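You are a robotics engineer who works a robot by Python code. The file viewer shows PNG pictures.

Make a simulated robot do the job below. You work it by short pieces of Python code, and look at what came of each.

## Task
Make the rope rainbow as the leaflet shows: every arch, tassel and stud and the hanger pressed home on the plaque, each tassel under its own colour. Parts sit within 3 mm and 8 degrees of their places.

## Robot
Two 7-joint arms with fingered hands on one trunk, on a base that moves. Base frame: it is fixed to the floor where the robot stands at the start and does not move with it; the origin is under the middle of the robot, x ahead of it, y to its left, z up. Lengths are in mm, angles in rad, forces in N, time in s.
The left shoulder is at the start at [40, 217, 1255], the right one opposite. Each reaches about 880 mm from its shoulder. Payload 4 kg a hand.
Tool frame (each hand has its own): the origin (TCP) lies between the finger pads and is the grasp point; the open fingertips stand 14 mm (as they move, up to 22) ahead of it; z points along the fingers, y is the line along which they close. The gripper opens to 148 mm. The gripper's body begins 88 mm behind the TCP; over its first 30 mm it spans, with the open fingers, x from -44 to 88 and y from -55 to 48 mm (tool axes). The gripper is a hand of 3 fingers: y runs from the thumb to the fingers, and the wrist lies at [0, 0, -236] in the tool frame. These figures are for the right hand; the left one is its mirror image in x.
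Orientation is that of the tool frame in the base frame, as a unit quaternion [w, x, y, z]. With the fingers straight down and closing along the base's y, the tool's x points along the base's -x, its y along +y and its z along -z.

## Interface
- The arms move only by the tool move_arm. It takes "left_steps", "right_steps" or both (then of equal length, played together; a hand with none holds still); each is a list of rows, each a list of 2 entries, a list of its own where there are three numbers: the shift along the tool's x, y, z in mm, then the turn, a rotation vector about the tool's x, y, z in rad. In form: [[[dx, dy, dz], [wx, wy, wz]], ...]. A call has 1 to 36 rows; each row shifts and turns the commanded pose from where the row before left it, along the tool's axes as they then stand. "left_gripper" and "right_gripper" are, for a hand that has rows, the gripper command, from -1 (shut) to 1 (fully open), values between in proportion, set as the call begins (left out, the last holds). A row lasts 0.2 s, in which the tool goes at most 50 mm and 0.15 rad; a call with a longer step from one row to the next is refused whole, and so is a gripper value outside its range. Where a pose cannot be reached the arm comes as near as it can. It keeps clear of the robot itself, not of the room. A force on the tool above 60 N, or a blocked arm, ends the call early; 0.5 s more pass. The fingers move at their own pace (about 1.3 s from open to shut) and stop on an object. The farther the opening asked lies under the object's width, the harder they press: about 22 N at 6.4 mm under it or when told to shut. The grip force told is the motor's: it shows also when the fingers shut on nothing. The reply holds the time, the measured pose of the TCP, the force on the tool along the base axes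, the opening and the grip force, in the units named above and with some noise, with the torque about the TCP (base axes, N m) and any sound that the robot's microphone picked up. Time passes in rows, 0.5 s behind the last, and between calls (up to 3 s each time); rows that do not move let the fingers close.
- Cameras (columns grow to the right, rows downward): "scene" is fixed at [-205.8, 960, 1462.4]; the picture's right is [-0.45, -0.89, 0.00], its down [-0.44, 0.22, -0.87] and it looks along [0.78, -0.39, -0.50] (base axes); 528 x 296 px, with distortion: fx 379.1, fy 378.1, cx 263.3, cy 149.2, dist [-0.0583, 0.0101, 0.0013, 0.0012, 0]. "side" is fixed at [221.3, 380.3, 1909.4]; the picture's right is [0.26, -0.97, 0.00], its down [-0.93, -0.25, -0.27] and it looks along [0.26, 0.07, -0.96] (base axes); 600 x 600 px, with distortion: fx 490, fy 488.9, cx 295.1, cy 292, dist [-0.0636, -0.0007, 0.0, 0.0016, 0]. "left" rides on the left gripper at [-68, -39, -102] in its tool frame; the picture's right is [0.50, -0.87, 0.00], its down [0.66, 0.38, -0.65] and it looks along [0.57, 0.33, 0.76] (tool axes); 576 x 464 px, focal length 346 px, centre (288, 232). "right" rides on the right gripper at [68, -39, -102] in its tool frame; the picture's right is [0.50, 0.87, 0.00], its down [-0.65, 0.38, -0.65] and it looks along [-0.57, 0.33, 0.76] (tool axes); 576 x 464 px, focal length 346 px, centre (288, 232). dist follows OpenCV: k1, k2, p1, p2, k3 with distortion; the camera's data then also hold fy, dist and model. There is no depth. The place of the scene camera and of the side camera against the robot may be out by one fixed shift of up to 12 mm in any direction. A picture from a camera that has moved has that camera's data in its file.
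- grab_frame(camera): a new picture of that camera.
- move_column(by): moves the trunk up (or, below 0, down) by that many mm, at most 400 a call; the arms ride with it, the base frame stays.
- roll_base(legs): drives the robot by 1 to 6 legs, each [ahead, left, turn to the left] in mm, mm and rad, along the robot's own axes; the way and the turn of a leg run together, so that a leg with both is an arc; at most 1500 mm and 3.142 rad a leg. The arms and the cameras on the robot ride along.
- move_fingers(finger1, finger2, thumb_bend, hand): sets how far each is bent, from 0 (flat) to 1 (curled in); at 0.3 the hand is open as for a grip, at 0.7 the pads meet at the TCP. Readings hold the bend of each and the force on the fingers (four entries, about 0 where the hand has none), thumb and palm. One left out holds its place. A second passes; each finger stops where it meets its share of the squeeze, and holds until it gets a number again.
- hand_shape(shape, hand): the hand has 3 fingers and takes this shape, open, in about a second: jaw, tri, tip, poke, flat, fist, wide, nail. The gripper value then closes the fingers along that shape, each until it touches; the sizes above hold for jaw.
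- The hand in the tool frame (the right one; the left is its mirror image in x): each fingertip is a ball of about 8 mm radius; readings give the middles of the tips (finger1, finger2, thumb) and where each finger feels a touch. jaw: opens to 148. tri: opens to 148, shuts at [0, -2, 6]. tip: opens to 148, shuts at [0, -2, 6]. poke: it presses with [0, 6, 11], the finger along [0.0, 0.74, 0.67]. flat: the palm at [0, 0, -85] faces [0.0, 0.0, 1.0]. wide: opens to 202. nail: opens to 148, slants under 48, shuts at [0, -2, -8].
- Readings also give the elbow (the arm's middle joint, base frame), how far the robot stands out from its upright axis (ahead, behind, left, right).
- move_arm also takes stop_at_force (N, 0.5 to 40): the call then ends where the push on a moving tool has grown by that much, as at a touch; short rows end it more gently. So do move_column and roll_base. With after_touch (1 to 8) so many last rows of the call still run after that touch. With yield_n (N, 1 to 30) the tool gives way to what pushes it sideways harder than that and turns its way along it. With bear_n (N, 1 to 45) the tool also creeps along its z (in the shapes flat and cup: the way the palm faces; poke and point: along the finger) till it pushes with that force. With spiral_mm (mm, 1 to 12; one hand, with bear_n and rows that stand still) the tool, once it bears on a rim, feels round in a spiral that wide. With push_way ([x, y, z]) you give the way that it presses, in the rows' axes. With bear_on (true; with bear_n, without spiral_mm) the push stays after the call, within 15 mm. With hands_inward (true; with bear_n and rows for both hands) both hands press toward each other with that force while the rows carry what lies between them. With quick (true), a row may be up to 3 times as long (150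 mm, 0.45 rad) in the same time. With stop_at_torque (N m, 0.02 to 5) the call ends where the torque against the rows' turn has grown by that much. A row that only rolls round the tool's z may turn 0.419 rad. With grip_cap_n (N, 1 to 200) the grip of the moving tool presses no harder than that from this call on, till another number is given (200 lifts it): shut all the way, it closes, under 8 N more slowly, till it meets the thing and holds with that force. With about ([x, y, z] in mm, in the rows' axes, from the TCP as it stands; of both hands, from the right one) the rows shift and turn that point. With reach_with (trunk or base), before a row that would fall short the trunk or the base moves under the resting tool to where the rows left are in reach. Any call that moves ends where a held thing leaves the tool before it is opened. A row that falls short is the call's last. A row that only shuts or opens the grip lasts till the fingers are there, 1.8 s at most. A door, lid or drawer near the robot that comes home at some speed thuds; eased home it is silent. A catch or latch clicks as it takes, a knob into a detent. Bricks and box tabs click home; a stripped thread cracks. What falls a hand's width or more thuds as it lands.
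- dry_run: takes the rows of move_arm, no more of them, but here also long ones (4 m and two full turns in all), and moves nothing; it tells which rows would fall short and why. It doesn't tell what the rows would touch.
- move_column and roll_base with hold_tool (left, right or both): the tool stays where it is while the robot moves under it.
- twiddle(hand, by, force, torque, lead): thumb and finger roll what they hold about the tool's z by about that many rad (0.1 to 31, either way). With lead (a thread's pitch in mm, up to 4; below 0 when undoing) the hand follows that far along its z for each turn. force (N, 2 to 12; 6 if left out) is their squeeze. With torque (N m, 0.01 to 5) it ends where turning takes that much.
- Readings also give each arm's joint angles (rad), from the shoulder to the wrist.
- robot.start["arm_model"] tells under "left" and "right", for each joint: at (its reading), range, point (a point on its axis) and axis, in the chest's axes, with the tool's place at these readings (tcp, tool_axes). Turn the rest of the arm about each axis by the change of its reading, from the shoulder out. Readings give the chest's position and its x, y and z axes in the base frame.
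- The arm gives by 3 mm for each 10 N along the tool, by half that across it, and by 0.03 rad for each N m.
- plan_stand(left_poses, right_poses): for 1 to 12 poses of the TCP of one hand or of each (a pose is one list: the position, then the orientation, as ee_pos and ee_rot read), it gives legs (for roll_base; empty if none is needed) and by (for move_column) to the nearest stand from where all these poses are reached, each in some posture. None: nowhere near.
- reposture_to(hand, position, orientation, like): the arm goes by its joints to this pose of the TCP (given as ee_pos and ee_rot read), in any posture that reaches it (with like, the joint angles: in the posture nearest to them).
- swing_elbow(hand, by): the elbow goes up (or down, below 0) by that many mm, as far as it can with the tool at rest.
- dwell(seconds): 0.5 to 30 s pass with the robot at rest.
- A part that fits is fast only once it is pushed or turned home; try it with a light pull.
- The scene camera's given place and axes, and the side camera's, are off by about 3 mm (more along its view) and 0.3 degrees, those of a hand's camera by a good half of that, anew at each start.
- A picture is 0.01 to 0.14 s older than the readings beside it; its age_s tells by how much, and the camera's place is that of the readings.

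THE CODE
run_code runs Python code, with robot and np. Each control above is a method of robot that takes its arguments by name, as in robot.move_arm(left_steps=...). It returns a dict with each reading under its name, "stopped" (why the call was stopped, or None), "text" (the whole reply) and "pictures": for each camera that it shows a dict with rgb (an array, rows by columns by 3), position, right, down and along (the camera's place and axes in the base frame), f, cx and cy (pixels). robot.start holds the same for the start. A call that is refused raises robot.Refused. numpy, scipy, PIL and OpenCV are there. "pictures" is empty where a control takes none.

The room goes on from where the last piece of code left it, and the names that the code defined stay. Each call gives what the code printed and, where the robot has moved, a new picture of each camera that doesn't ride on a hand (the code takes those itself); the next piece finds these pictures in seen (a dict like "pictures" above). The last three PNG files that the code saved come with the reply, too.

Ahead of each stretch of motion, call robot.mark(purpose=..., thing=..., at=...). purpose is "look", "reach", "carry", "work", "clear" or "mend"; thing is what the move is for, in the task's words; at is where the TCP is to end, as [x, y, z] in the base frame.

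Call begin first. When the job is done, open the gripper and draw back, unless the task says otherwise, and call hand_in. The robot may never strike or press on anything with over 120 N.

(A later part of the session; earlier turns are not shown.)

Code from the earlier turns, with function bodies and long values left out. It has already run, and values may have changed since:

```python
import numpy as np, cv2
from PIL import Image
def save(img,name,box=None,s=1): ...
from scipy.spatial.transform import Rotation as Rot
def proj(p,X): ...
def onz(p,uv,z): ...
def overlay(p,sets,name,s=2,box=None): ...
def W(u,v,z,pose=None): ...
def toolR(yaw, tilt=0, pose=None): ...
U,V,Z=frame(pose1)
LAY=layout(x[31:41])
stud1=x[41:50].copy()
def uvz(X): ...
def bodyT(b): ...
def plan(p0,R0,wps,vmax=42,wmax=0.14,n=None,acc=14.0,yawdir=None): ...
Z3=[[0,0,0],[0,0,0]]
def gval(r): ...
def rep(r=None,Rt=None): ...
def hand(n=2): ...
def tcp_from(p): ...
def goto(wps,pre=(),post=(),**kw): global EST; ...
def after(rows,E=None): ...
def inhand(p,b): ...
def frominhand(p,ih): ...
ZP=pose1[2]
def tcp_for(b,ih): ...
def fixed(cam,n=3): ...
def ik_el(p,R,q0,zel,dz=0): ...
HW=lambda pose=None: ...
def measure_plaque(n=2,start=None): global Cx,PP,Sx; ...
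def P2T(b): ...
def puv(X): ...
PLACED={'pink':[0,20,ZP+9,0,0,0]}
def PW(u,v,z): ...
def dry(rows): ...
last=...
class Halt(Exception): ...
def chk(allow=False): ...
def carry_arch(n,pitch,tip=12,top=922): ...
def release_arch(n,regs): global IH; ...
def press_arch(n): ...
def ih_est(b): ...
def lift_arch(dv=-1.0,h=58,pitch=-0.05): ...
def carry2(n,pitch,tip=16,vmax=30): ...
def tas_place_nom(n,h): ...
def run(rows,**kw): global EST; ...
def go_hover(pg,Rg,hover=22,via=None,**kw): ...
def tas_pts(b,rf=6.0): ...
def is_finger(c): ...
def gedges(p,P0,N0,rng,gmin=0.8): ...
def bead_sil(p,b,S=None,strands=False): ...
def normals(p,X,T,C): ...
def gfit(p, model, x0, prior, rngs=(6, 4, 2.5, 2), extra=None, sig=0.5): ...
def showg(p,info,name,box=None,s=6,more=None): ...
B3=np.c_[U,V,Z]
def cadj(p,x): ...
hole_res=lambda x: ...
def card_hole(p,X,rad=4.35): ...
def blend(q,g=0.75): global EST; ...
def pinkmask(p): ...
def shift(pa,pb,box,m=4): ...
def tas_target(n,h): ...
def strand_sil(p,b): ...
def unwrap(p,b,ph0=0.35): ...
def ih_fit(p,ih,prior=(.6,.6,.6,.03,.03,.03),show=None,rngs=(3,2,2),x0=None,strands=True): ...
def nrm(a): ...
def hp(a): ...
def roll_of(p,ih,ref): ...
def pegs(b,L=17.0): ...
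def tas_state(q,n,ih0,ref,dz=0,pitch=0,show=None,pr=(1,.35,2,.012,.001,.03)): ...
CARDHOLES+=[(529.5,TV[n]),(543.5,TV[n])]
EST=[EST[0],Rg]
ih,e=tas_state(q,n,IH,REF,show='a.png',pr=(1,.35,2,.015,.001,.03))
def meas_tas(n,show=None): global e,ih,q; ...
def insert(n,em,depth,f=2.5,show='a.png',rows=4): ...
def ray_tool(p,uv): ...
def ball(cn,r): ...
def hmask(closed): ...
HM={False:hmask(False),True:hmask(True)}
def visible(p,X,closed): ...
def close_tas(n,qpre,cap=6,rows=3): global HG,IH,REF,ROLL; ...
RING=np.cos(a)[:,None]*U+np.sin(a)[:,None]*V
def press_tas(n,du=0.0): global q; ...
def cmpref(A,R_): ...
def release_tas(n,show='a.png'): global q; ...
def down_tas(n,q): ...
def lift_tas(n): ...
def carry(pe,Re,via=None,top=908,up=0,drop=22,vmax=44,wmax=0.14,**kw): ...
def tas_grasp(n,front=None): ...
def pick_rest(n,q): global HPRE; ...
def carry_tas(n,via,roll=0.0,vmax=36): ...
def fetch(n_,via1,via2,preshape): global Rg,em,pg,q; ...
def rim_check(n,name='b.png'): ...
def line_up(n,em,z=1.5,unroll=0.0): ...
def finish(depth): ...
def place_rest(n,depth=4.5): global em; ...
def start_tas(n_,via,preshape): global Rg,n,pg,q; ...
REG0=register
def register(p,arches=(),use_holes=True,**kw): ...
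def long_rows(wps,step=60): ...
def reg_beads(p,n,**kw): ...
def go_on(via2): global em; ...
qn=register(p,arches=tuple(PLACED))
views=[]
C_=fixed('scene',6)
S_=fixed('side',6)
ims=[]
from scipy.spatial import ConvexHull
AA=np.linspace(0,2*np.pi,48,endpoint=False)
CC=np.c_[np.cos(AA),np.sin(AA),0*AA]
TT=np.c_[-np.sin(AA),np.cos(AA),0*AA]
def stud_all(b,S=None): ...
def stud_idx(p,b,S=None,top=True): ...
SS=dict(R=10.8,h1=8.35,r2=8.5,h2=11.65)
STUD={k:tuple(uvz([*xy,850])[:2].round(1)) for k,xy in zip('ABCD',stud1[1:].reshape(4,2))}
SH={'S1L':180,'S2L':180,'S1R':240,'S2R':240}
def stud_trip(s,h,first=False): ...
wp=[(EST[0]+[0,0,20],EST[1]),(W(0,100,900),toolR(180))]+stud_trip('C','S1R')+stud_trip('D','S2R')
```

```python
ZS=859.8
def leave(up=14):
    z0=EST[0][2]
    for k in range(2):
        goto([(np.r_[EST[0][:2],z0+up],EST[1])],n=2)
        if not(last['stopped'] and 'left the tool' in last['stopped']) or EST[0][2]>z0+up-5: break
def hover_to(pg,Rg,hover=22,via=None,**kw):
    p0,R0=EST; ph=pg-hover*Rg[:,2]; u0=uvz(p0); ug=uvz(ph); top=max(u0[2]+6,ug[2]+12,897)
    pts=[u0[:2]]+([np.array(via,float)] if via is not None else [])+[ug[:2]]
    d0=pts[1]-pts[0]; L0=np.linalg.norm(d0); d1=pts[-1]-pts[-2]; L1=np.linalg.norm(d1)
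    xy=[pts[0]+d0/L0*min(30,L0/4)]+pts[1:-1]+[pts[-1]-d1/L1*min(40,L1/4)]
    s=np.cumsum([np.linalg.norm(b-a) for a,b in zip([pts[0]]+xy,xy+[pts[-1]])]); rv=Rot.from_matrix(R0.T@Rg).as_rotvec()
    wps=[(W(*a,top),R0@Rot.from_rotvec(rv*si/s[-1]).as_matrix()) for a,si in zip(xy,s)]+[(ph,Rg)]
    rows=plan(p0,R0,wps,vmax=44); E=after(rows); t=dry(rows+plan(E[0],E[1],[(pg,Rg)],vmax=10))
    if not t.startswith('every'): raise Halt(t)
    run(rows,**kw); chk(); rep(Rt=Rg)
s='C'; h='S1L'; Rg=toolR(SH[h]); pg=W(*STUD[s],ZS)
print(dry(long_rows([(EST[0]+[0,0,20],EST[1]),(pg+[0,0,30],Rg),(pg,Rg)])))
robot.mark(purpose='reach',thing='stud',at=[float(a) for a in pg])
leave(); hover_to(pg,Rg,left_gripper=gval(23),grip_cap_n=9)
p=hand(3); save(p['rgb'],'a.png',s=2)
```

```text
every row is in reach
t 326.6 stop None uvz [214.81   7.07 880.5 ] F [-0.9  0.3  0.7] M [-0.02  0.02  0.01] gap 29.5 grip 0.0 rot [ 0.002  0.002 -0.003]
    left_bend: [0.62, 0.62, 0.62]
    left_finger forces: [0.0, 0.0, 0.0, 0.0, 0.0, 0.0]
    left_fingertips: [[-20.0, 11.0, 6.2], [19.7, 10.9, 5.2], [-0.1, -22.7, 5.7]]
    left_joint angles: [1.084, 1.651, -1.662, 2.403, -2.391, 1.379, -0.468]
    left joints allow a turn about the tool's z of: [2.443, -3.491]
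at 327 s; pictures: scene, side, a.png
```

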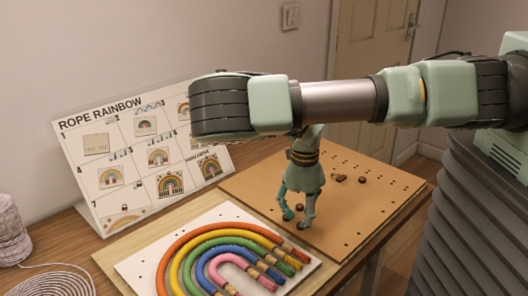

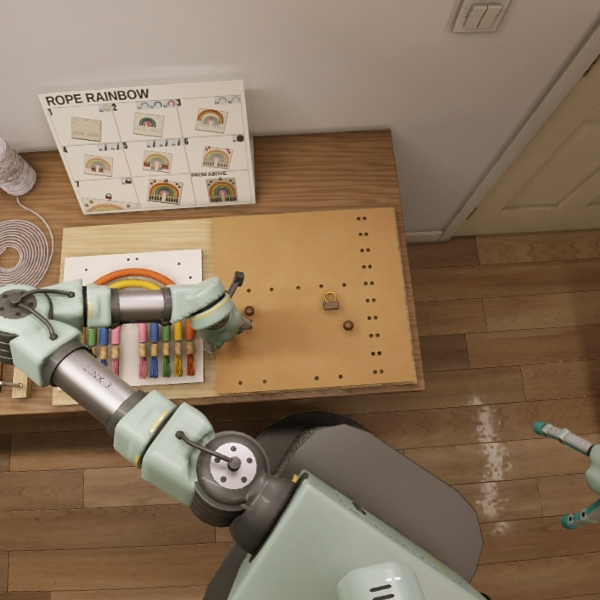

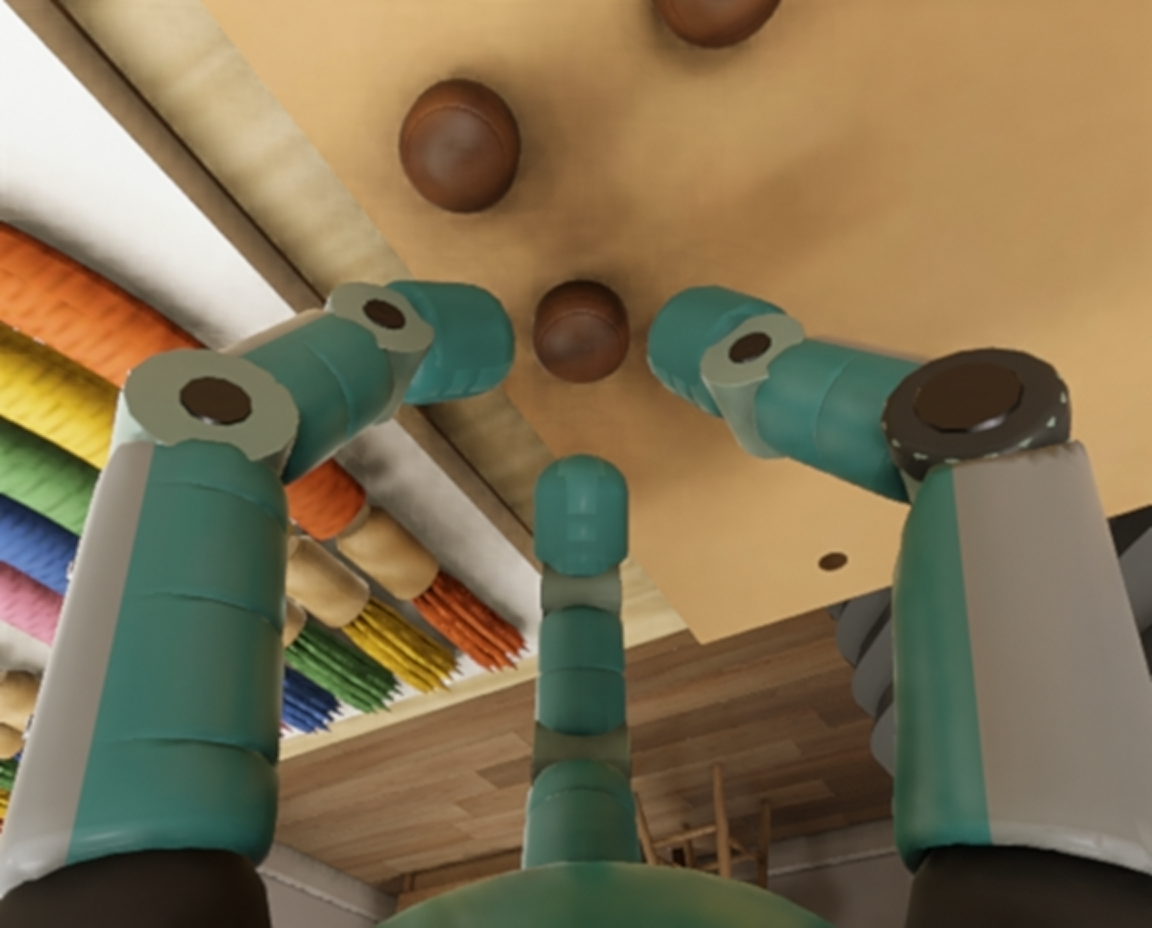

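```python
measure_plaque()
ks=['orangeR','yellowR']
def ex(q): 
    return (proj(q,W(238.5,-105,845))[0]-HB)/0.5
HB=card_hole(p,W(238.5,-105,845)); print(HB)
q=REG0(p,arches=tuple(PLACED),extra=ex); HS1=q
for k in ks:
    X=bead_sil(q,tas_target(k,0))[0]; x,sd,info=gfit(q,lambda x:(q,)+bead_sil(q,x),tas_target(k,0),[1,1,.1,.001,.001,.02]); print(k,(x-tas_target(k,0))[:2].round(2),info['n'],info['med'])
def stud_fit(p,b0,prior=(3,3,.01,.001,.001),show=None,free=False,rngs=(6,3,2),keep=None):
    # parameters: u,v,z, two tilts (+ sizes)
    x0=np.r_[b0[:5],[SS[k] for k in('R','h1','r2','h2')]]; pr=np.r_[prior,[.5,1,1,1] if free else [1e-4]*4]; x=x0.copy()
    mk=lambda x:(np.r_[x[:5],0],dict(R=x[5],h1=x[6],r2=x[7],h2=x[8]))
    for it in range(2):
        idx=stud_idx(p,*mk(x),top=it>0); xs=x.copy()
        if keep is not None: idx=idx[keep(stud_all(*mk(x))[0][idx])]
        dx,sd,info=gfit(p,lambda d:(p,)+tuple(a[idx] for a in stud_all(*mk(xs+d))),np.zeros(9),pr*(1 if it==0 else 1e3),rngs=rngs if it==0 else (2,2),extra=None if it==0 else (lambda d:(xs+d-x0)/pr))
        x=xs+dx
    if show: showg(p,info,show)
    print('stud',x[:5].round(3),x[5:].round(2) if free else '','sd',sd[:5].round(3),info['n'],info['med']); return np.r_[x[:5],0]
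for k,nm in (('C','a.png'),('A','b.png')):
    stud_fit(q,[*STUD[k],845,0,0],free=True,show=nm); stud_fit(q,[*STUD[k],845,0,0],prior=(3,3,3,.05,.05))
```

```text
plaque n [5, 5] rms 0.06 uv [-0.104  3.87 ] yaw 0.0007
[415.98  280.427]
reg n [3, 3, 4, 17] 0 med 0.15 d [-0.3   0.41 -0.12] [-0.001  0.    -0.001] sd [0.34 0.31 0.4 ] tcp [212.76   5.34 882.05] est [213.3   5.  881.8]
orangeR [-0.08  0.13] 32 0.27
yellowR [0.24 0.32] 26 0.29
stud [212.904   4.926 845.     -0.      0.   ] [10.56  8.71  8.01 11.4 ] sd [0.076 0.11  0.01  0.001 0.001] 66 0.24
stud [212.136   3.724 843.043  -0.03    0.046]  sd [0.137 0.229 0.427 0.011 0.012] 66 0.37
stud [212.807  49.809 845.     -0.     -0.   ] [10.83  7.76  8.38 11.81] sd [0.09  0.061 0.01  0.001 0.001] 66 0.12
stud [212.737  49.741 844.772  -0.027   0.038]  sd [0.099 0.074 0.306 0.008 0.008] 66 0.2
at 327 s; pictures: a.png, b.png
```

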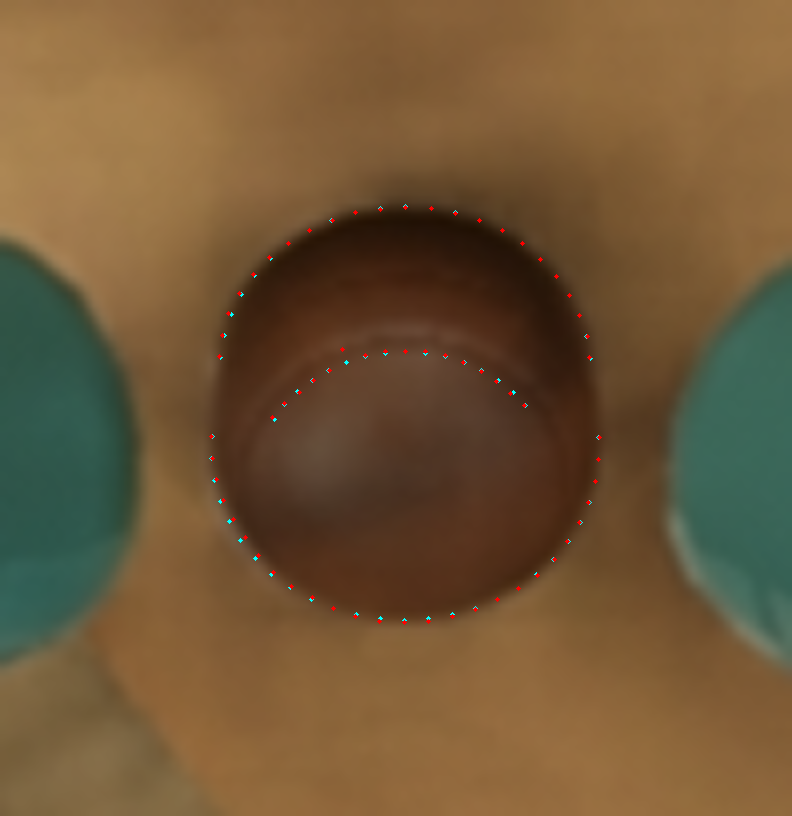

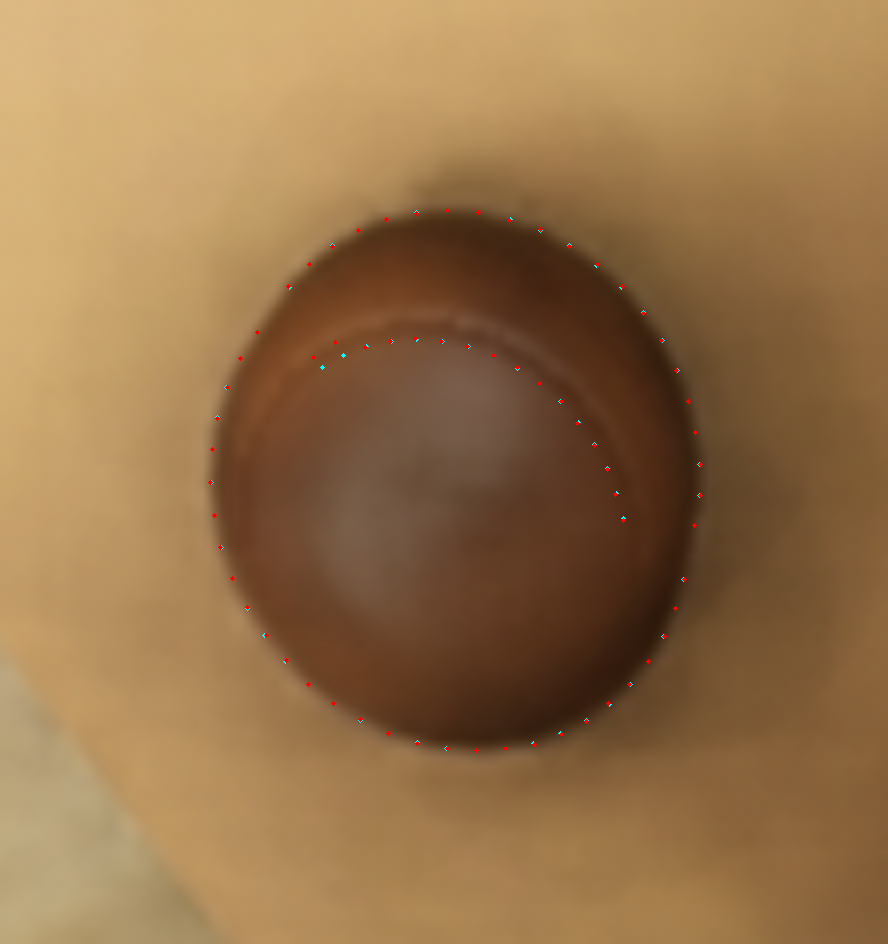

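```python
SS=dict(R=10.7,h1=8.35,r2=8.4,h2=11.6)
_si=stud_idx
def stud_idx(p,b,S=None,top=False): return _si(p,b,S,False)
STUD['C']=(212.9,4.9); STUD['A']=(212.8,49.8); pg=W(*STUD[s],ZS)
blend(q,0.9); goto([(pg,Rg)],n=4,stop_at_force=3); rep()
p=hand(3); HB=card_hole(p,W(238.5,-105,845)); q=REG0(p,arches=tuple(PLACED),extra=ex if HB is not None else None); HS2=q
bs=stud_fit(q,[*STUD[s],845,0,0],show='a.png'); ba=stud_fit(q,[*STUD['A'],845,0,0]); print('in tool',inhand(q,bs)[0].round(2))
save(p['rgb'],'b.png',s=2)
```

```text
t 328.0 stop None uvz [211.77   6.21 862.5 ] F [ 0.2  0.  -0.2] M [-0.03  0.02  0.01] gap 29.5 grip 0.2 
    left_bend: [0.62, 0.62, 0.62]
    left_finger forces: [0.0, 0.0, 0.0, 0.0, 0.0, 0.0]
    left_fingertips: [[-20.0, 11.0, 6.2], [19.7, 10.9, 5.2], [-0.1, -22.7, 5.7]]
    left_joint angles: [1.045, 1.623, -1.696, 2.367, -2.426, 1.312, -0.426]
    left joints allow a turn about the tool's z of: [2.443, -3.316]
reg n [1, 2, 12] 0 med 0.17 d [-1.3   0.22  0.18] [-0.  0. -0.] sd [0.36 0.33 0.37] tcp [210.98   5.58 861.84] est [212.9   4.9 859.8]
stud [212.746   4.535 845.     -0.     -0.   ]  sd [0.059 0.054 0.01  0.001 0.001] 51 0.41
stud [212.823  49.741 845.      0.      0.   ]  sd [0.037 0.035 0.01  0.001 0.001] 50 0.25
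in tool [ 1.06 -1.79 16.84]
at 328 s; pictures: scene, side, a.png, b.png
```

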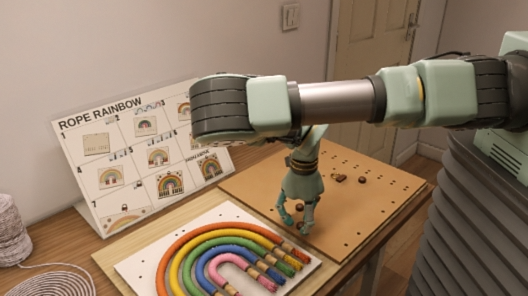

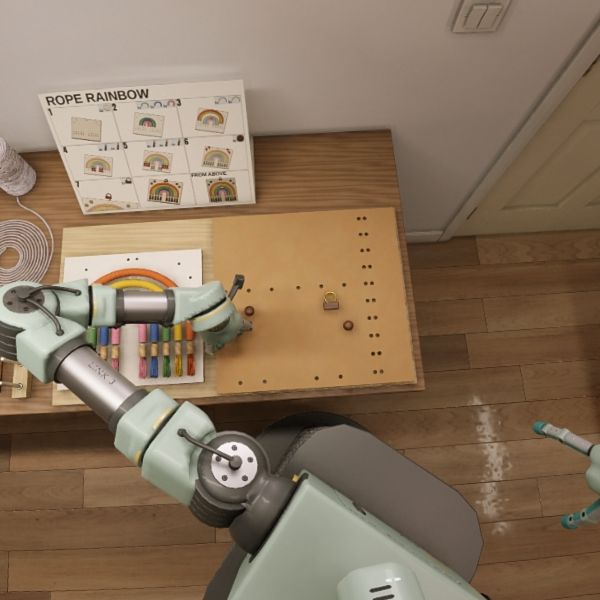

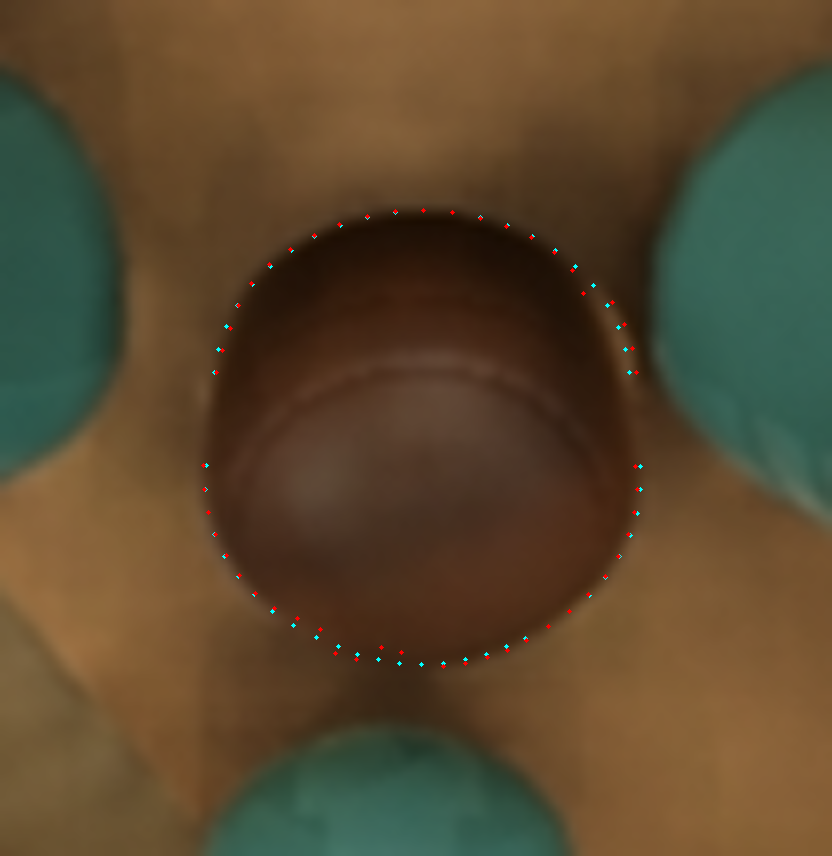

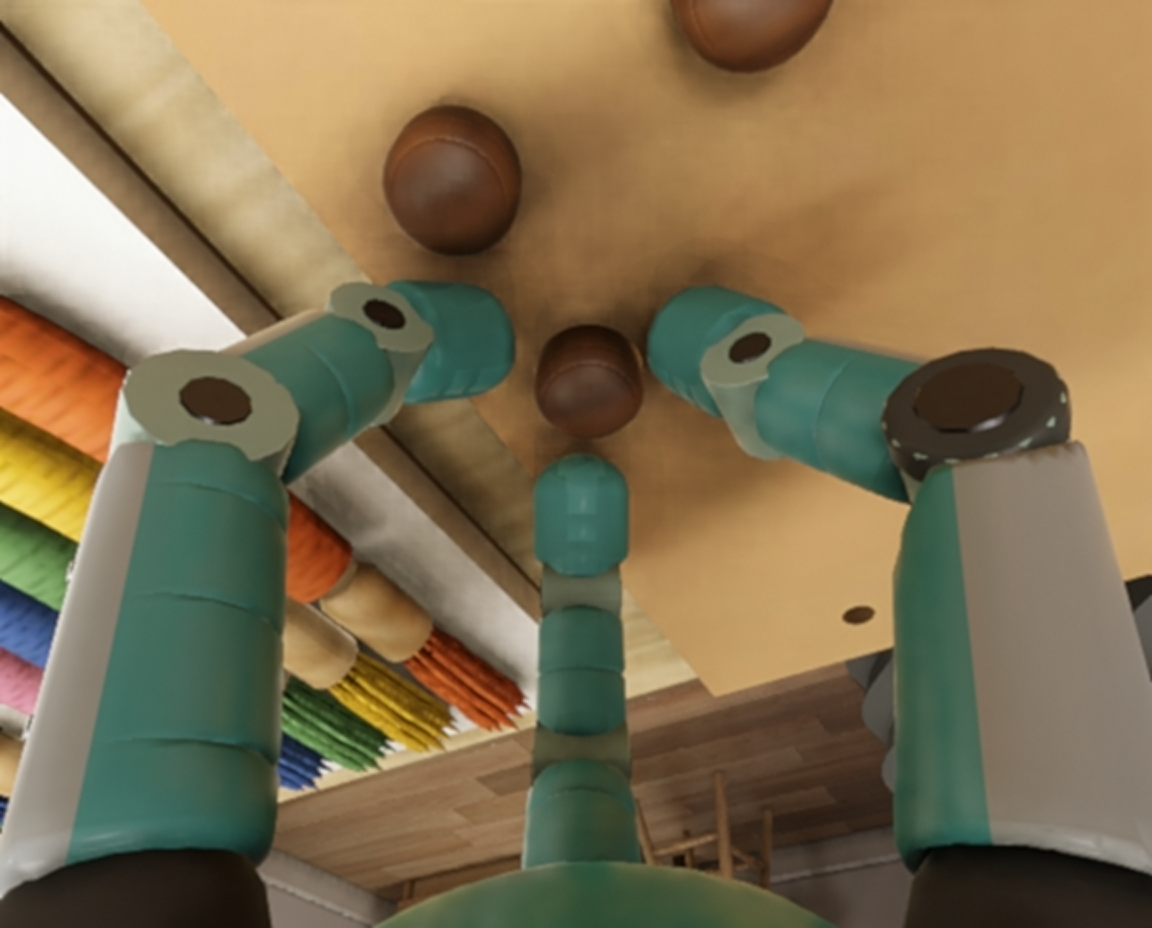

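```python
def reg_card(p,studs=(),arches=(),show=None):
    # register on studs still on the card, card holes and (if in view) the arches
    q=REG0(p,arches=arches,verbose=False) if arches else p
    found=[]
    for hh in CARDHOLES:
        X=W(*hh,845)
        if np.linalg.norm(X-q['position'])>260 or not vis3(q,X+6*RING).all(): continue
        b=card_hole(q,X)
        if b is not None: found.append((X,b))
    bs_=[np.r_[STUD[k],845,0,0,0] for k in studs]; ids=[]
    for b in bs_:
        idx=stud_idx(q,b); ids.append(idx[vis3(q,stud_all(b)[0][idx])])
    M=[np.concatenate([stud_all(b)[i][idx] for b,idx in zip(bs_,ids)]) for i in range(3)]
    pr=0.6 if arches else 1.5
    ex=(lambda x:np.concatenate([(proj(cadj(q,x),X)[0]-b)/0.25 for X,b in found])) if found else None
    x,sd,info=gfit(q,lambda x:(cadj(q,x),*M),np.zeros(6),[pr,pr,pr,.002,.002,.002],extra=ex,sig=1.0); q2=cadj(q,x)
    print('card reg holes',len(found),'n',info['n'],'med',info['med'],'d',x[:3].round(2),'sd',sd[:3].round(2),'tcp',uvz(tcp_from(q2)[0]).round(2),'est',uvz(EST[0]).round(2))
    if show: showg(q,info,show,more=[([b for X,b in found],(0,255,0))],box=(0,0,576,380),s=2)
    return q2
m=np.zeros((928,1152),np.uint8)
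for P_ in ([(0,928),(0,850),(110,440),(125,375),(170,348),(225,350),(325,300),(350,282),(480,282),(535,335),(525,390),(470,405),(400,412),(295,480),(300,850),(290,928)],
           [(533,490),(580,435),(630,490),(632,700),(650,865),(830,928),(370,928),(522,865)],
           [(622,345),(690,285),(750,292),(805,335),(930,365),(985,348),(1070,380),(1152,700),(1152,928),(880,928),(880,600),(890,495),(780,462),(735,450),(640,400)]): cv2.fillPoly(m,[np.array(P_,np.int32)],1)
HM['tri']=cv2.dilate(m,np.ones((11,11),np.uint8))[::2,::2]>0
vis3=lambda p,X:visible(p,X,'tri')
blend(q,1.0); pg=W(*STUD[s],859.4)
goto([(pg,Rg)],n=2,stop_at_force=3); rep()
p=hand(3); q=reg_card(p,studs=('A','C'),arches=tuple(PLACED)); blend(q,0.9); HS3=q
d=inhand(q,np.r_[STUD[s],845,0,0,0])[0]; print('in tool',d.round(2))
```

```text
t 328.8 stop None uvz [214.11   6.25 857.8 ] F [-0.  -0.3 -0.3] M [ 0.05 -0.01 -0.01] gap 29.5 grip 0.1 
    left_bend: [0.62, 0.62, 0.62]
    left_finger forces: [0.1, 0.1, 0.0, 0.0, 0.0, 0.0]
    left_fingertips: [[-20.0, 11.0, 6.2], [19.7, 10.9, 5.2], [-0.1, -22.7, 5.7]]
    left_joint angles: [1.04, 1.614, -1.7, 2.361, -2.419, 1.3, -0.421]
    left joints allow a turn about the tool's z of: [2.618, -3.316]
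card reg holes 1 n 83 med 0.16 d [-0.13 -0.11 -0.33] sd [0.24 0.19 0.25] tcp [213.35   4.26 858.51] est [212.9   4.9 859.4]
in tool [-0.7   0.51 13.5 ]
at 329 s; pictures: scene, side
```

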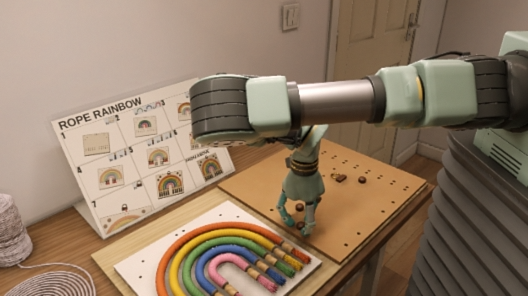

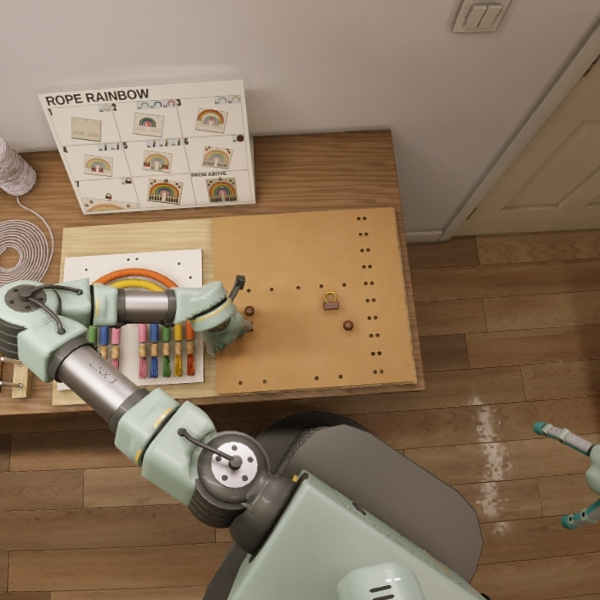

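```python
run([Z3]*3,left_gripper=-1,grip_cap_n=9); rep()
p=hand(3); q=reg_card(p,studs=('A',),arches=tuple(PLACED)); blend(q,0.9); HS4=q
bs=stud_fit(q,[*STUD[s],845,0,0],prior=(1,1,.01,.001,.001),show='a.png',rngs=(4,3,2)); IH=inhand(q,bs); print('IH',IH[0].round(2))
robot.mark(purpose='carry',thing='stud',at=[float(a) for a in PW(*LAY[h],ZP+IH[0][2])])
goto([(EST[0]+[0,0,14],EST[1])],n=4); rep()
p=hand(3); HS5=p; A=cv2.resize(HS4['rgb'][140:260,230:350],None,fx=6,fy=6,interpolation=cv2.INTER_CUBIC); Bm=cv2.resize(p['rgb'][140:260,230:350],None,fx=6,fy=6,interpolation=cv2.INTER_CUBIC)
Image.fromarray(np.clip(255*(np.hstack([A,Bm])/255.)**0.6,0,255).astype(np.uint8)).save('b.png'); save(p['rgb'],'c.png',s=2)
b2=stud_fit(p,frominhand(p,IH),prior=(.3,.3,1,.02,.02),rngs=(3,2)); print(inhand(p,b2)[0].round(2))
```

```text
t 330.2 stop None uvz [214.11   6.25 857.8 ] F [-0.2 -0.   1.4] M [-0.01  0.    0.01] gap 18.4 grip 9.6 
    left_mean force: [0.3, -0.15, 0.25]
    left_bend: [0.65, 0.65, 0.66]
    left_finger forces: [8.2, 8.1, 0.1, 0.0, 7.5, 0.0]
    left_fingertips: [[-15.7, 8.7, 4.5], [15.5, 8.0, 5.5], [0.2, -14.8, 4.7]]
    left_touch: [[-10.2, 7.1, 4.9], [10.9, 6.9, 5.4], [-0.7, -8.7, 4.5]]
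    left_joint angles: [1.04, 1.614, -1.7, 2.361, -2.419, 1.299, -0.421]
    left joints allow a turn about the tool's z of: [2.618, -3.316]
card reg holes 1 n 50 med 0.2 d [-0.11 -0.01 -0.08] sd [0.25 0.17 0.29] tcp [213.33   4.23 859.03] est [213.31   4.32 858.6 ]
stud [211.67    3.884 845.     -0.      0.   ]  sd [0.072 0.075 0.01  0.001 0.001] 25 0.31
IH [ 0.27  1.73 14.03]
t 331.5 stop None uvz [212.71   4.93 873.4 ] F [ 0.3 -0.2  0.1] M [ 0.03 -0.02  0.  ] gap 18.4 grip 8.9 
    left_bend: [0.65, 0.65, 0.66]
    left_finger forces: [8.2, 8.2, 0.0, 0.0, 7.5, 0.1]
    left_fingertips: [[-15.7, 8.7, 4.5], [15.5, 8.0, 5.5], [0.2, -14.8, 4.7]]
    left_touch: [[-9.2, 7.2, 5.0], [9.8, 6.8, 6.3], [-0.5, -8.7, 4.9]]
    left_joint angles: [1.058, 1.639, -1.67, 2.386, -2.395, 1.339, -0.45]
    left joints allow a turn about the tool's z of: [2.443, -3.491]
stud [212.165   3.478 858.658  -0.009   0.004]  sd [0.145 0.211 0.31  0.021 0.018] 23 0.25
[ 0.26  1.72 13.78]
at 331 s; pictures: scene, side, a.png, b.png, c.png
```

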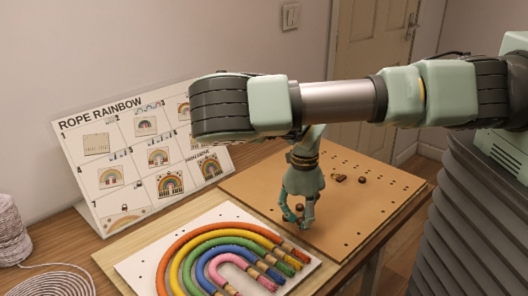

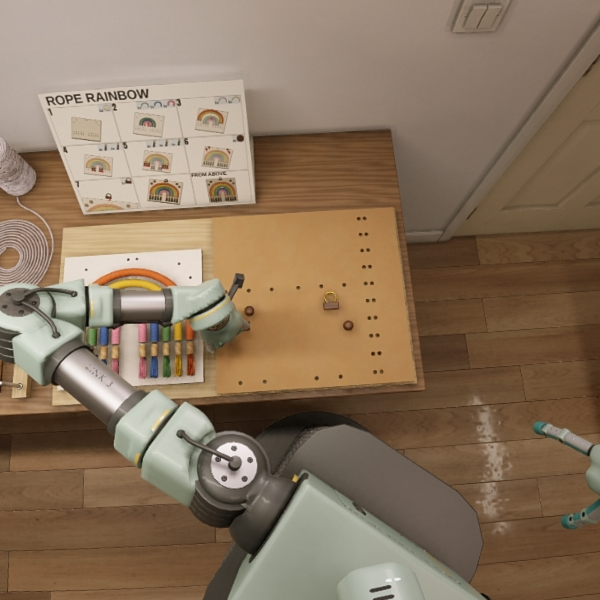

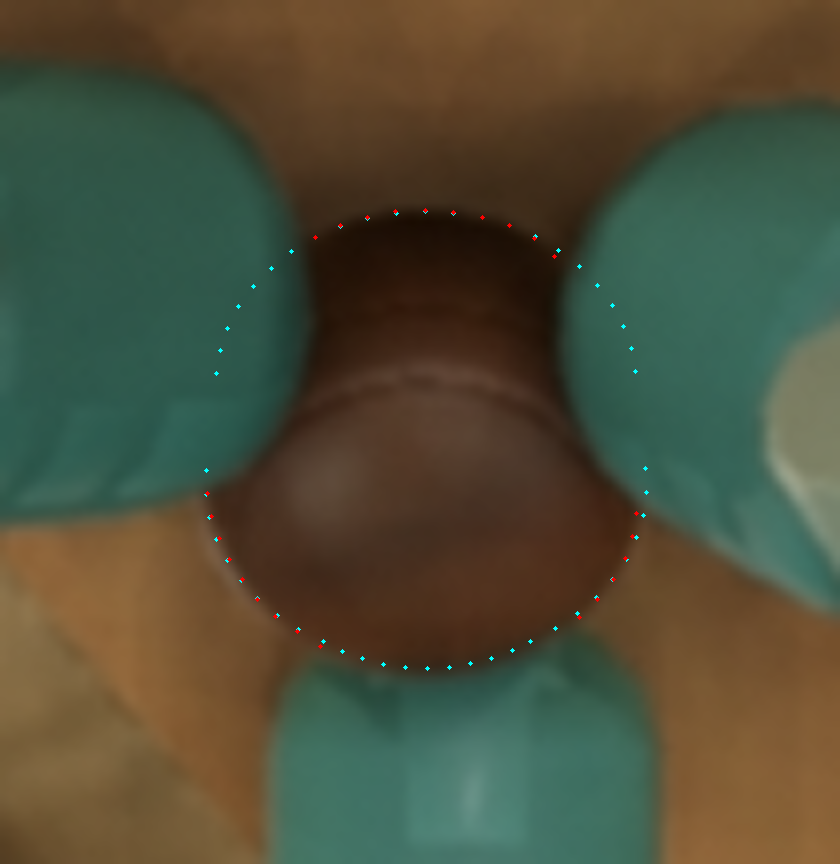

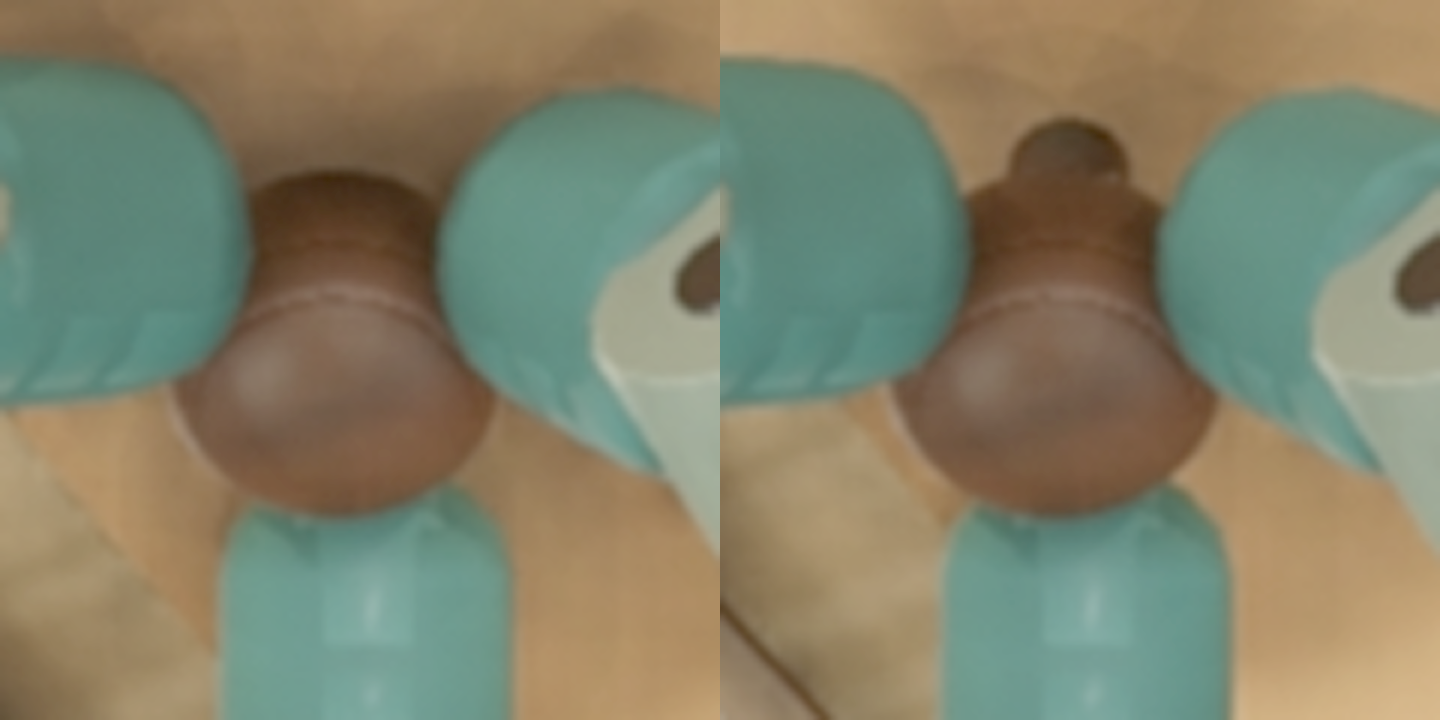

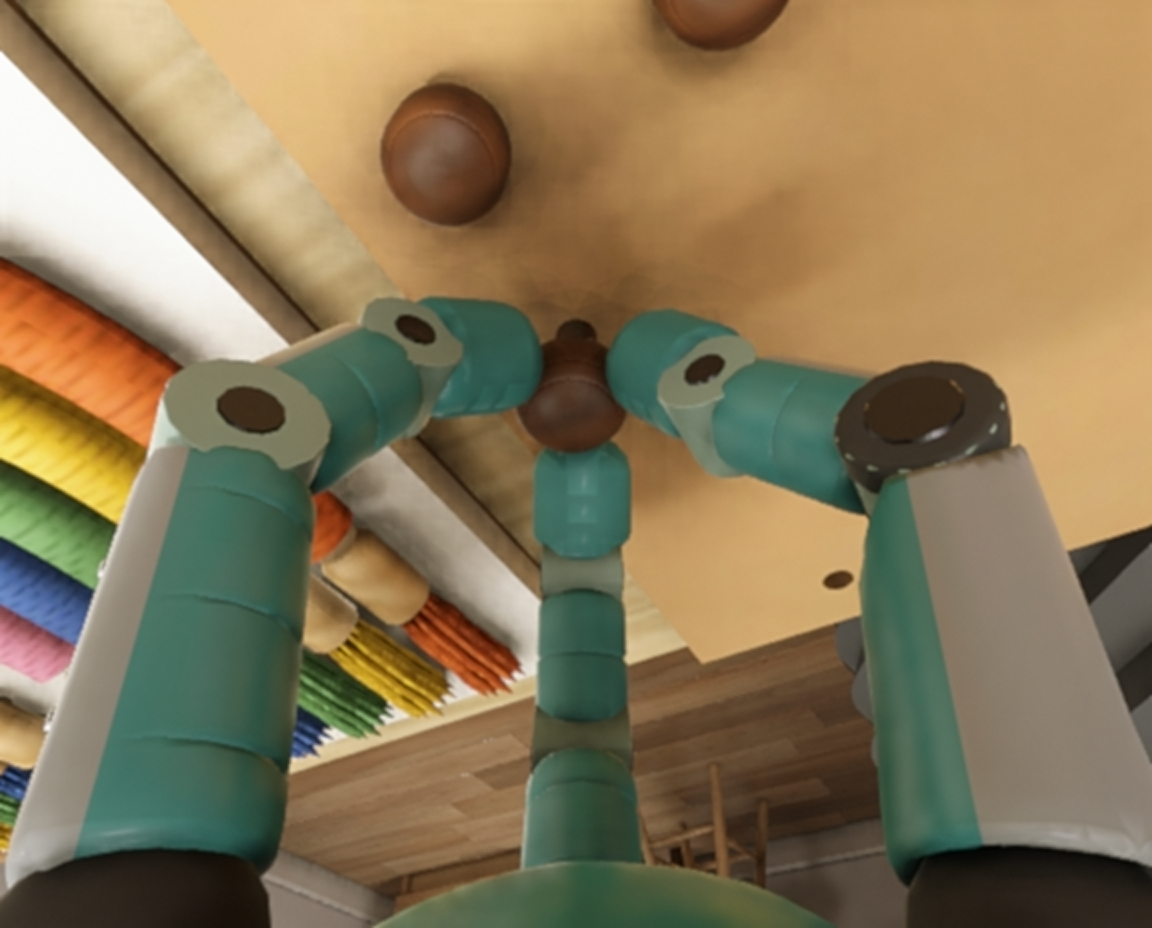

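```python
q=reg_card(p,studs=('A',),arches=tuple(PLACED)); blend(q,0.9)
hb=card_hole(q,W(*STUD[s],845)); print(None if hb is None else uvz(onz(q,hb,845)))
overlay(q,[(W(*STUD[s],845)+4.35*RING,(0,255,0))],'c.png',s=12,box=(265,145,315,190))
CARDHOLES.append(STUD[s]); IH=(np.array([0.25,1.75,13.9]),IH[1]); IH=(IH[0],toolR(SH[h]).T@B3)
def stud_tcp(h,hh): return tcp_for(P2T(np.array([*LAY[h],ZP+hh,0,0,0.])),IH)
pe,Re=stud_tcp(h,17); carry(pe,Re,up=10,vmax=40)
p=hand(3); save(p['rgb'],'a.png',s=2); measure_plaque()
q=REG0(p,arches=tuple(PLACED),use_holes=True); overlay(q,[(HW(),(0,255,0))],'b.png',s=2)
b2=stud_fit(q,frominhand(q,IH),prior=(.3,.3,1,.02,.02),rngs=(3,2)); print(inhand(q,b2)[0].round(2), puv(W(*frominhand(q,IH)[:3]))-[*LAY[h],0])
```

```text
card reg holes 1 n 50 med 0.16 d [-0.2  -0.19 -0.1 ] sd [0.27 0.21 0.33] tcp [212.7    3.75 872.91] est [213.33   4.24 872.99]
None
rows 11
t 334.2 stop None uvz [-107.02  173.21  878.6 ] F [-0.2  0.1 -0.2] M [ 0.    0.01 -0.03] gap 17.6 grip 8.7 rot [-0.002 -0.002  0.007]
    left_bend: [0.65, 0.65, 0.66]
    left_finger forces: [8.9, 8.4, 0.0, 0.0, 6.9, 0.0]
    left_fingertips: [[-15.7, 8.7, 4.5], [15.0, 8.4, 5.1], [-0.4, -14.2, 6.0]]
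    left_touch: [[-9.6, 6.7, 5.9], [9.0, 6.9, 6.3], [-0.2, -8.6, 6.1]]
    left_joint angles: [1.164, 1.731, -1.829, 1.089, -1.494, 1.211, -2.011]
    left joints allow a turn about the tool's z of: [0.873, -4.887]
plaque n [4, 4] rms 0.06 uv [-0.232  3.928] yaw -0.0002
reg n [5, 4, 17, 39, 79] 0 med 0.23 d [-1.32 -0.62  1.05] [-0.    -0.001 -0.001] sd [0.28 0.33 0.38] tcp [-106.94  172.71  879.86] est [-106.36  173.77  879.08]
stud [-108.834  172.786  866.136   -0.008   -0.001]  sd [0.157 0.244 0.346 0.019 0.017] 24 0.09
[-0.13  1.9  13.73] [-0.591 -1.262 17.786]
at 334 s; pictures: scene, side, c.png, a.png, b.png
```

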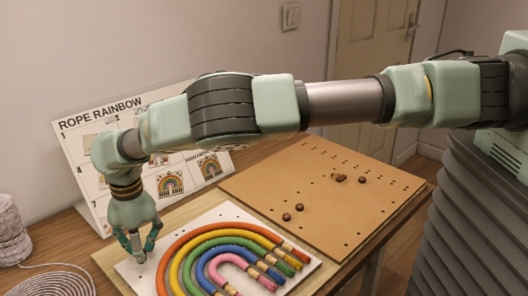

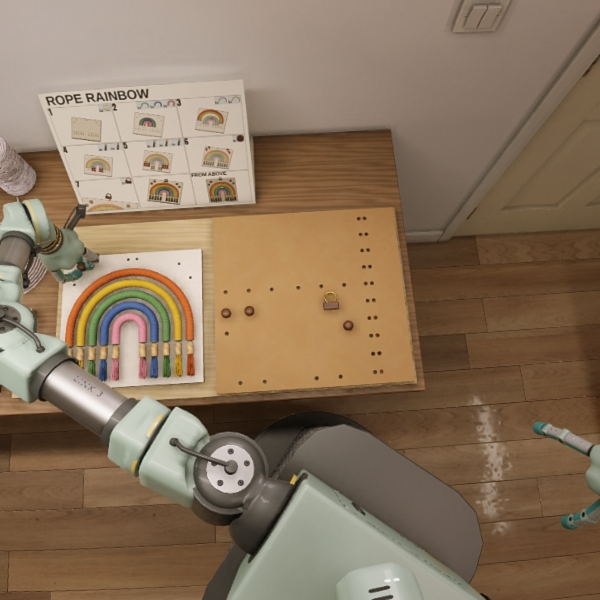

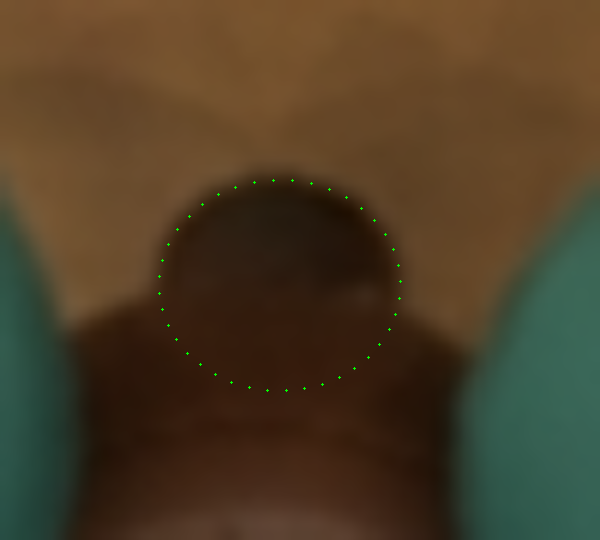

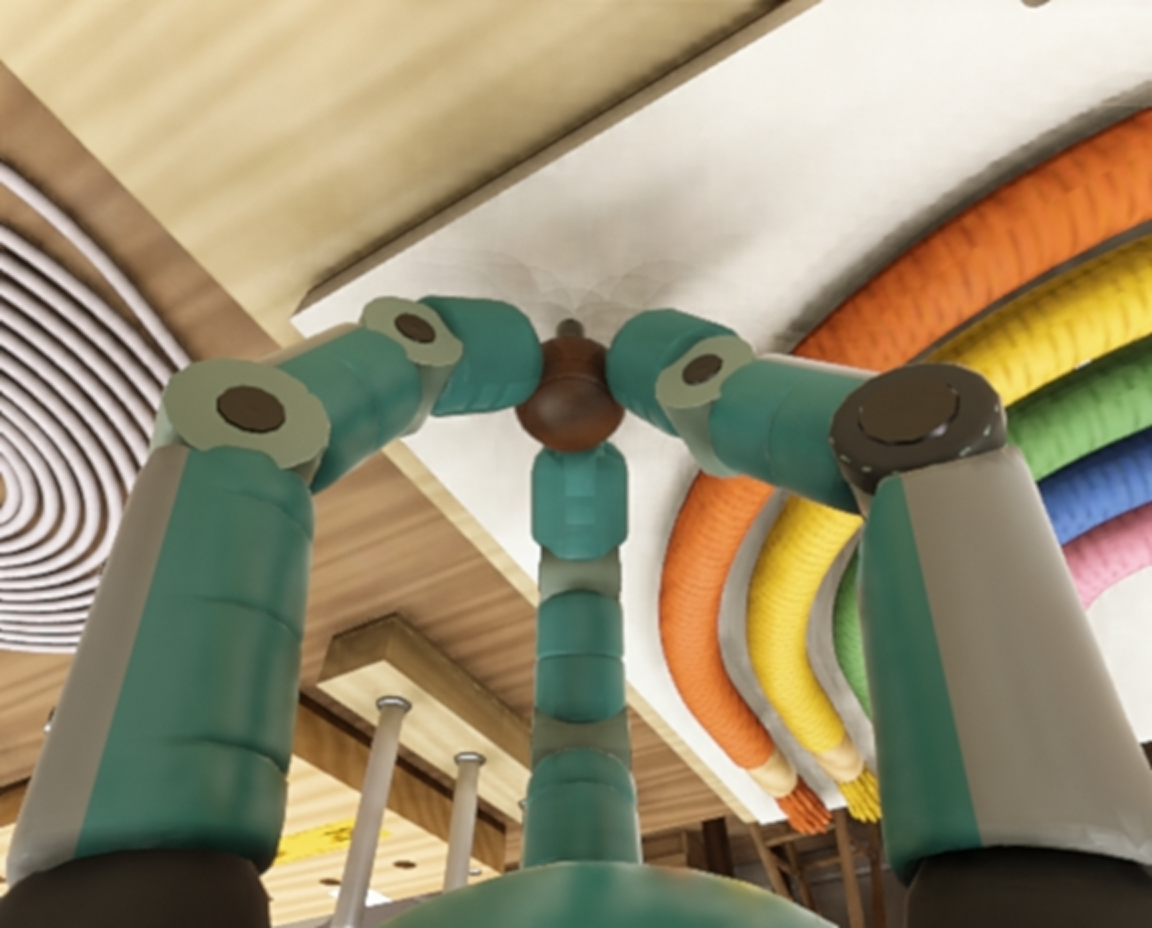

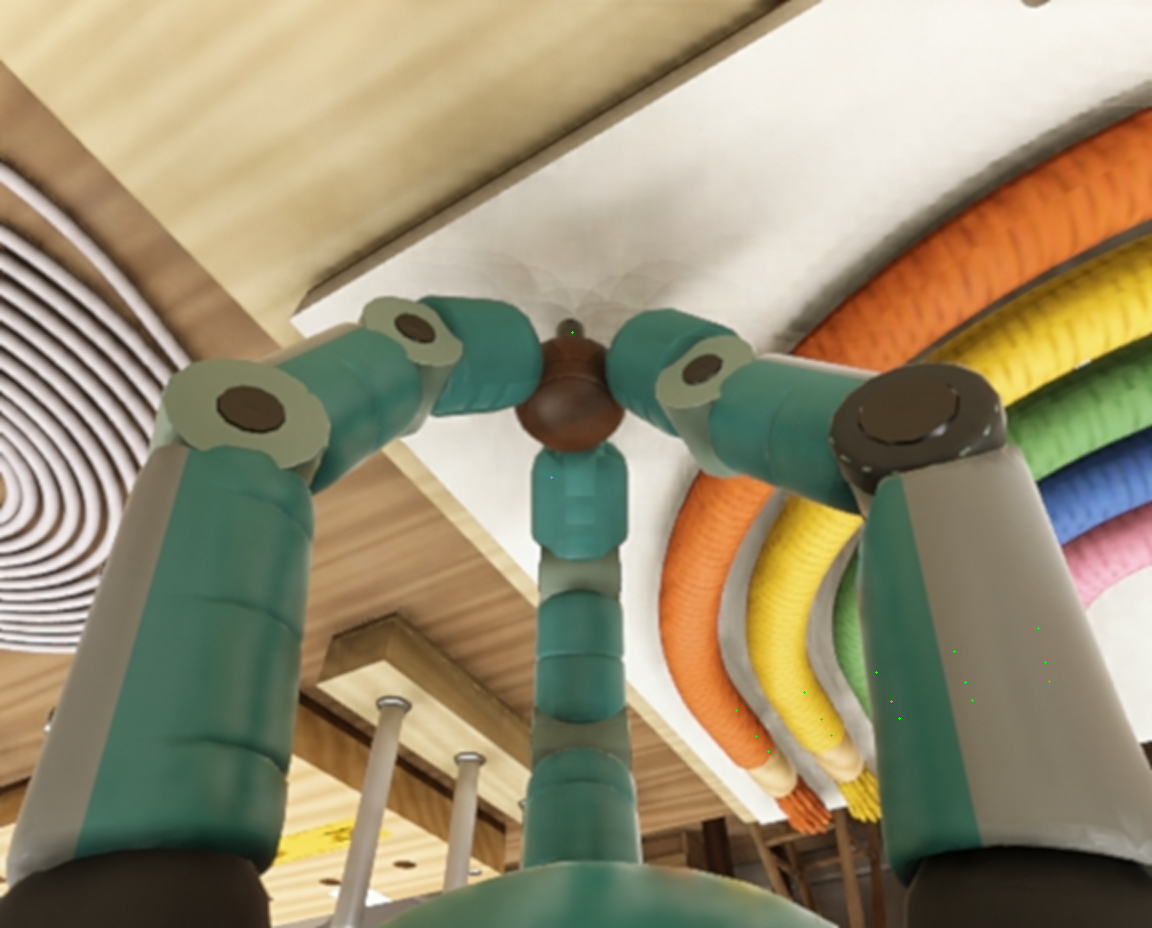

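```python
def rim_fit(q,X0,hide=None,show=None,rad=3.2,span=115):
    d=(q['position']-X0)@B3; a0=np.arctan2(d[1],d[0]); a=a0+np.radians(np.linspace(-span,span,25))
    c=np.cos(a)[:,None]*U+np.sin(a)[:,None]*V; tn=-np.sin(a)[:,None]*U+np.cos(a)[:,None]*V
    if hide is not None:
        k=np.array([cv2.pointPolygonTest(hide,tuple(map(float,m)),True)<-1.5 for m in proj(q,X0+rad*c)]); c,tn=c[k],tn[k]
    if len(c)<9: return None
    def model(x):
        Xc=X0+x[0]*U+x[1]*V; return q,Xc+rad*c,tn,np.tile(Xc,(len(c),1))
    x,sd,info=gfit(q,model,[0,0],[1.5,1.5],rngs=(3,2,1.5))
    if show: showg(q,info,show)
    print('rim',x.round(2),sd.round(2),info['n'],info['med']); return x if info['n']>=9 and info['med']<1 else None
HOFF={}
def meas_stud(h,show=None,rim=True):
    global q,ih
    p=hand(3); q=REG0(p,arches=tuple(PLACED),use_holes=False); blend(q,1.0)
    b=stud_fit(q,frominhand(q,IH),prior=(.4,.4,.25,.01,.01),rngs=(3,2)); ih=inhand(q,b)
    hull=cv2.convexHull(proj(q,stud_all(b)[0]).astype(np.float32))
    if rim:
        x=rim_fit(q,PW(*LAY[h],ZP),hide=hull,show=show)
        if x is not None: HOFF[h]=x
    t,Rm=bodyT(b); tip=t-9*Rm[:,2]; e=uvz(tip)-uvz(PW(*LAY[h],ZP))-np.r_[HOFF.get(h,[0,0]),0]
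    print('ih',ih[0].round(2),'peg err',e.round(2)); return e
em=meas_stud(h,'a.png')
```

```text
reg n [5, 4, 18, 39, 79] 0 med 0.24 d [-1.33 -0.61  1.07] [-0.    -0.001 -0.001] sd [0.28 0.33 0.38] tcp [-106.94  172.71  879.88] est [-106.36  173.77  879.08]
stud [-108.864  172.769  866.051   -0.003   -0.001]  sd [0.106 0.152 0.217 0.01  0.01 ] 24 0.13
rim [-0.4   0.25] [0.08 0.08] 21 0.42
ih [-0.1   1.93 13.82] peg err [-0.36 -1.18  8.87]
at 334 s; pictures: a.png
```

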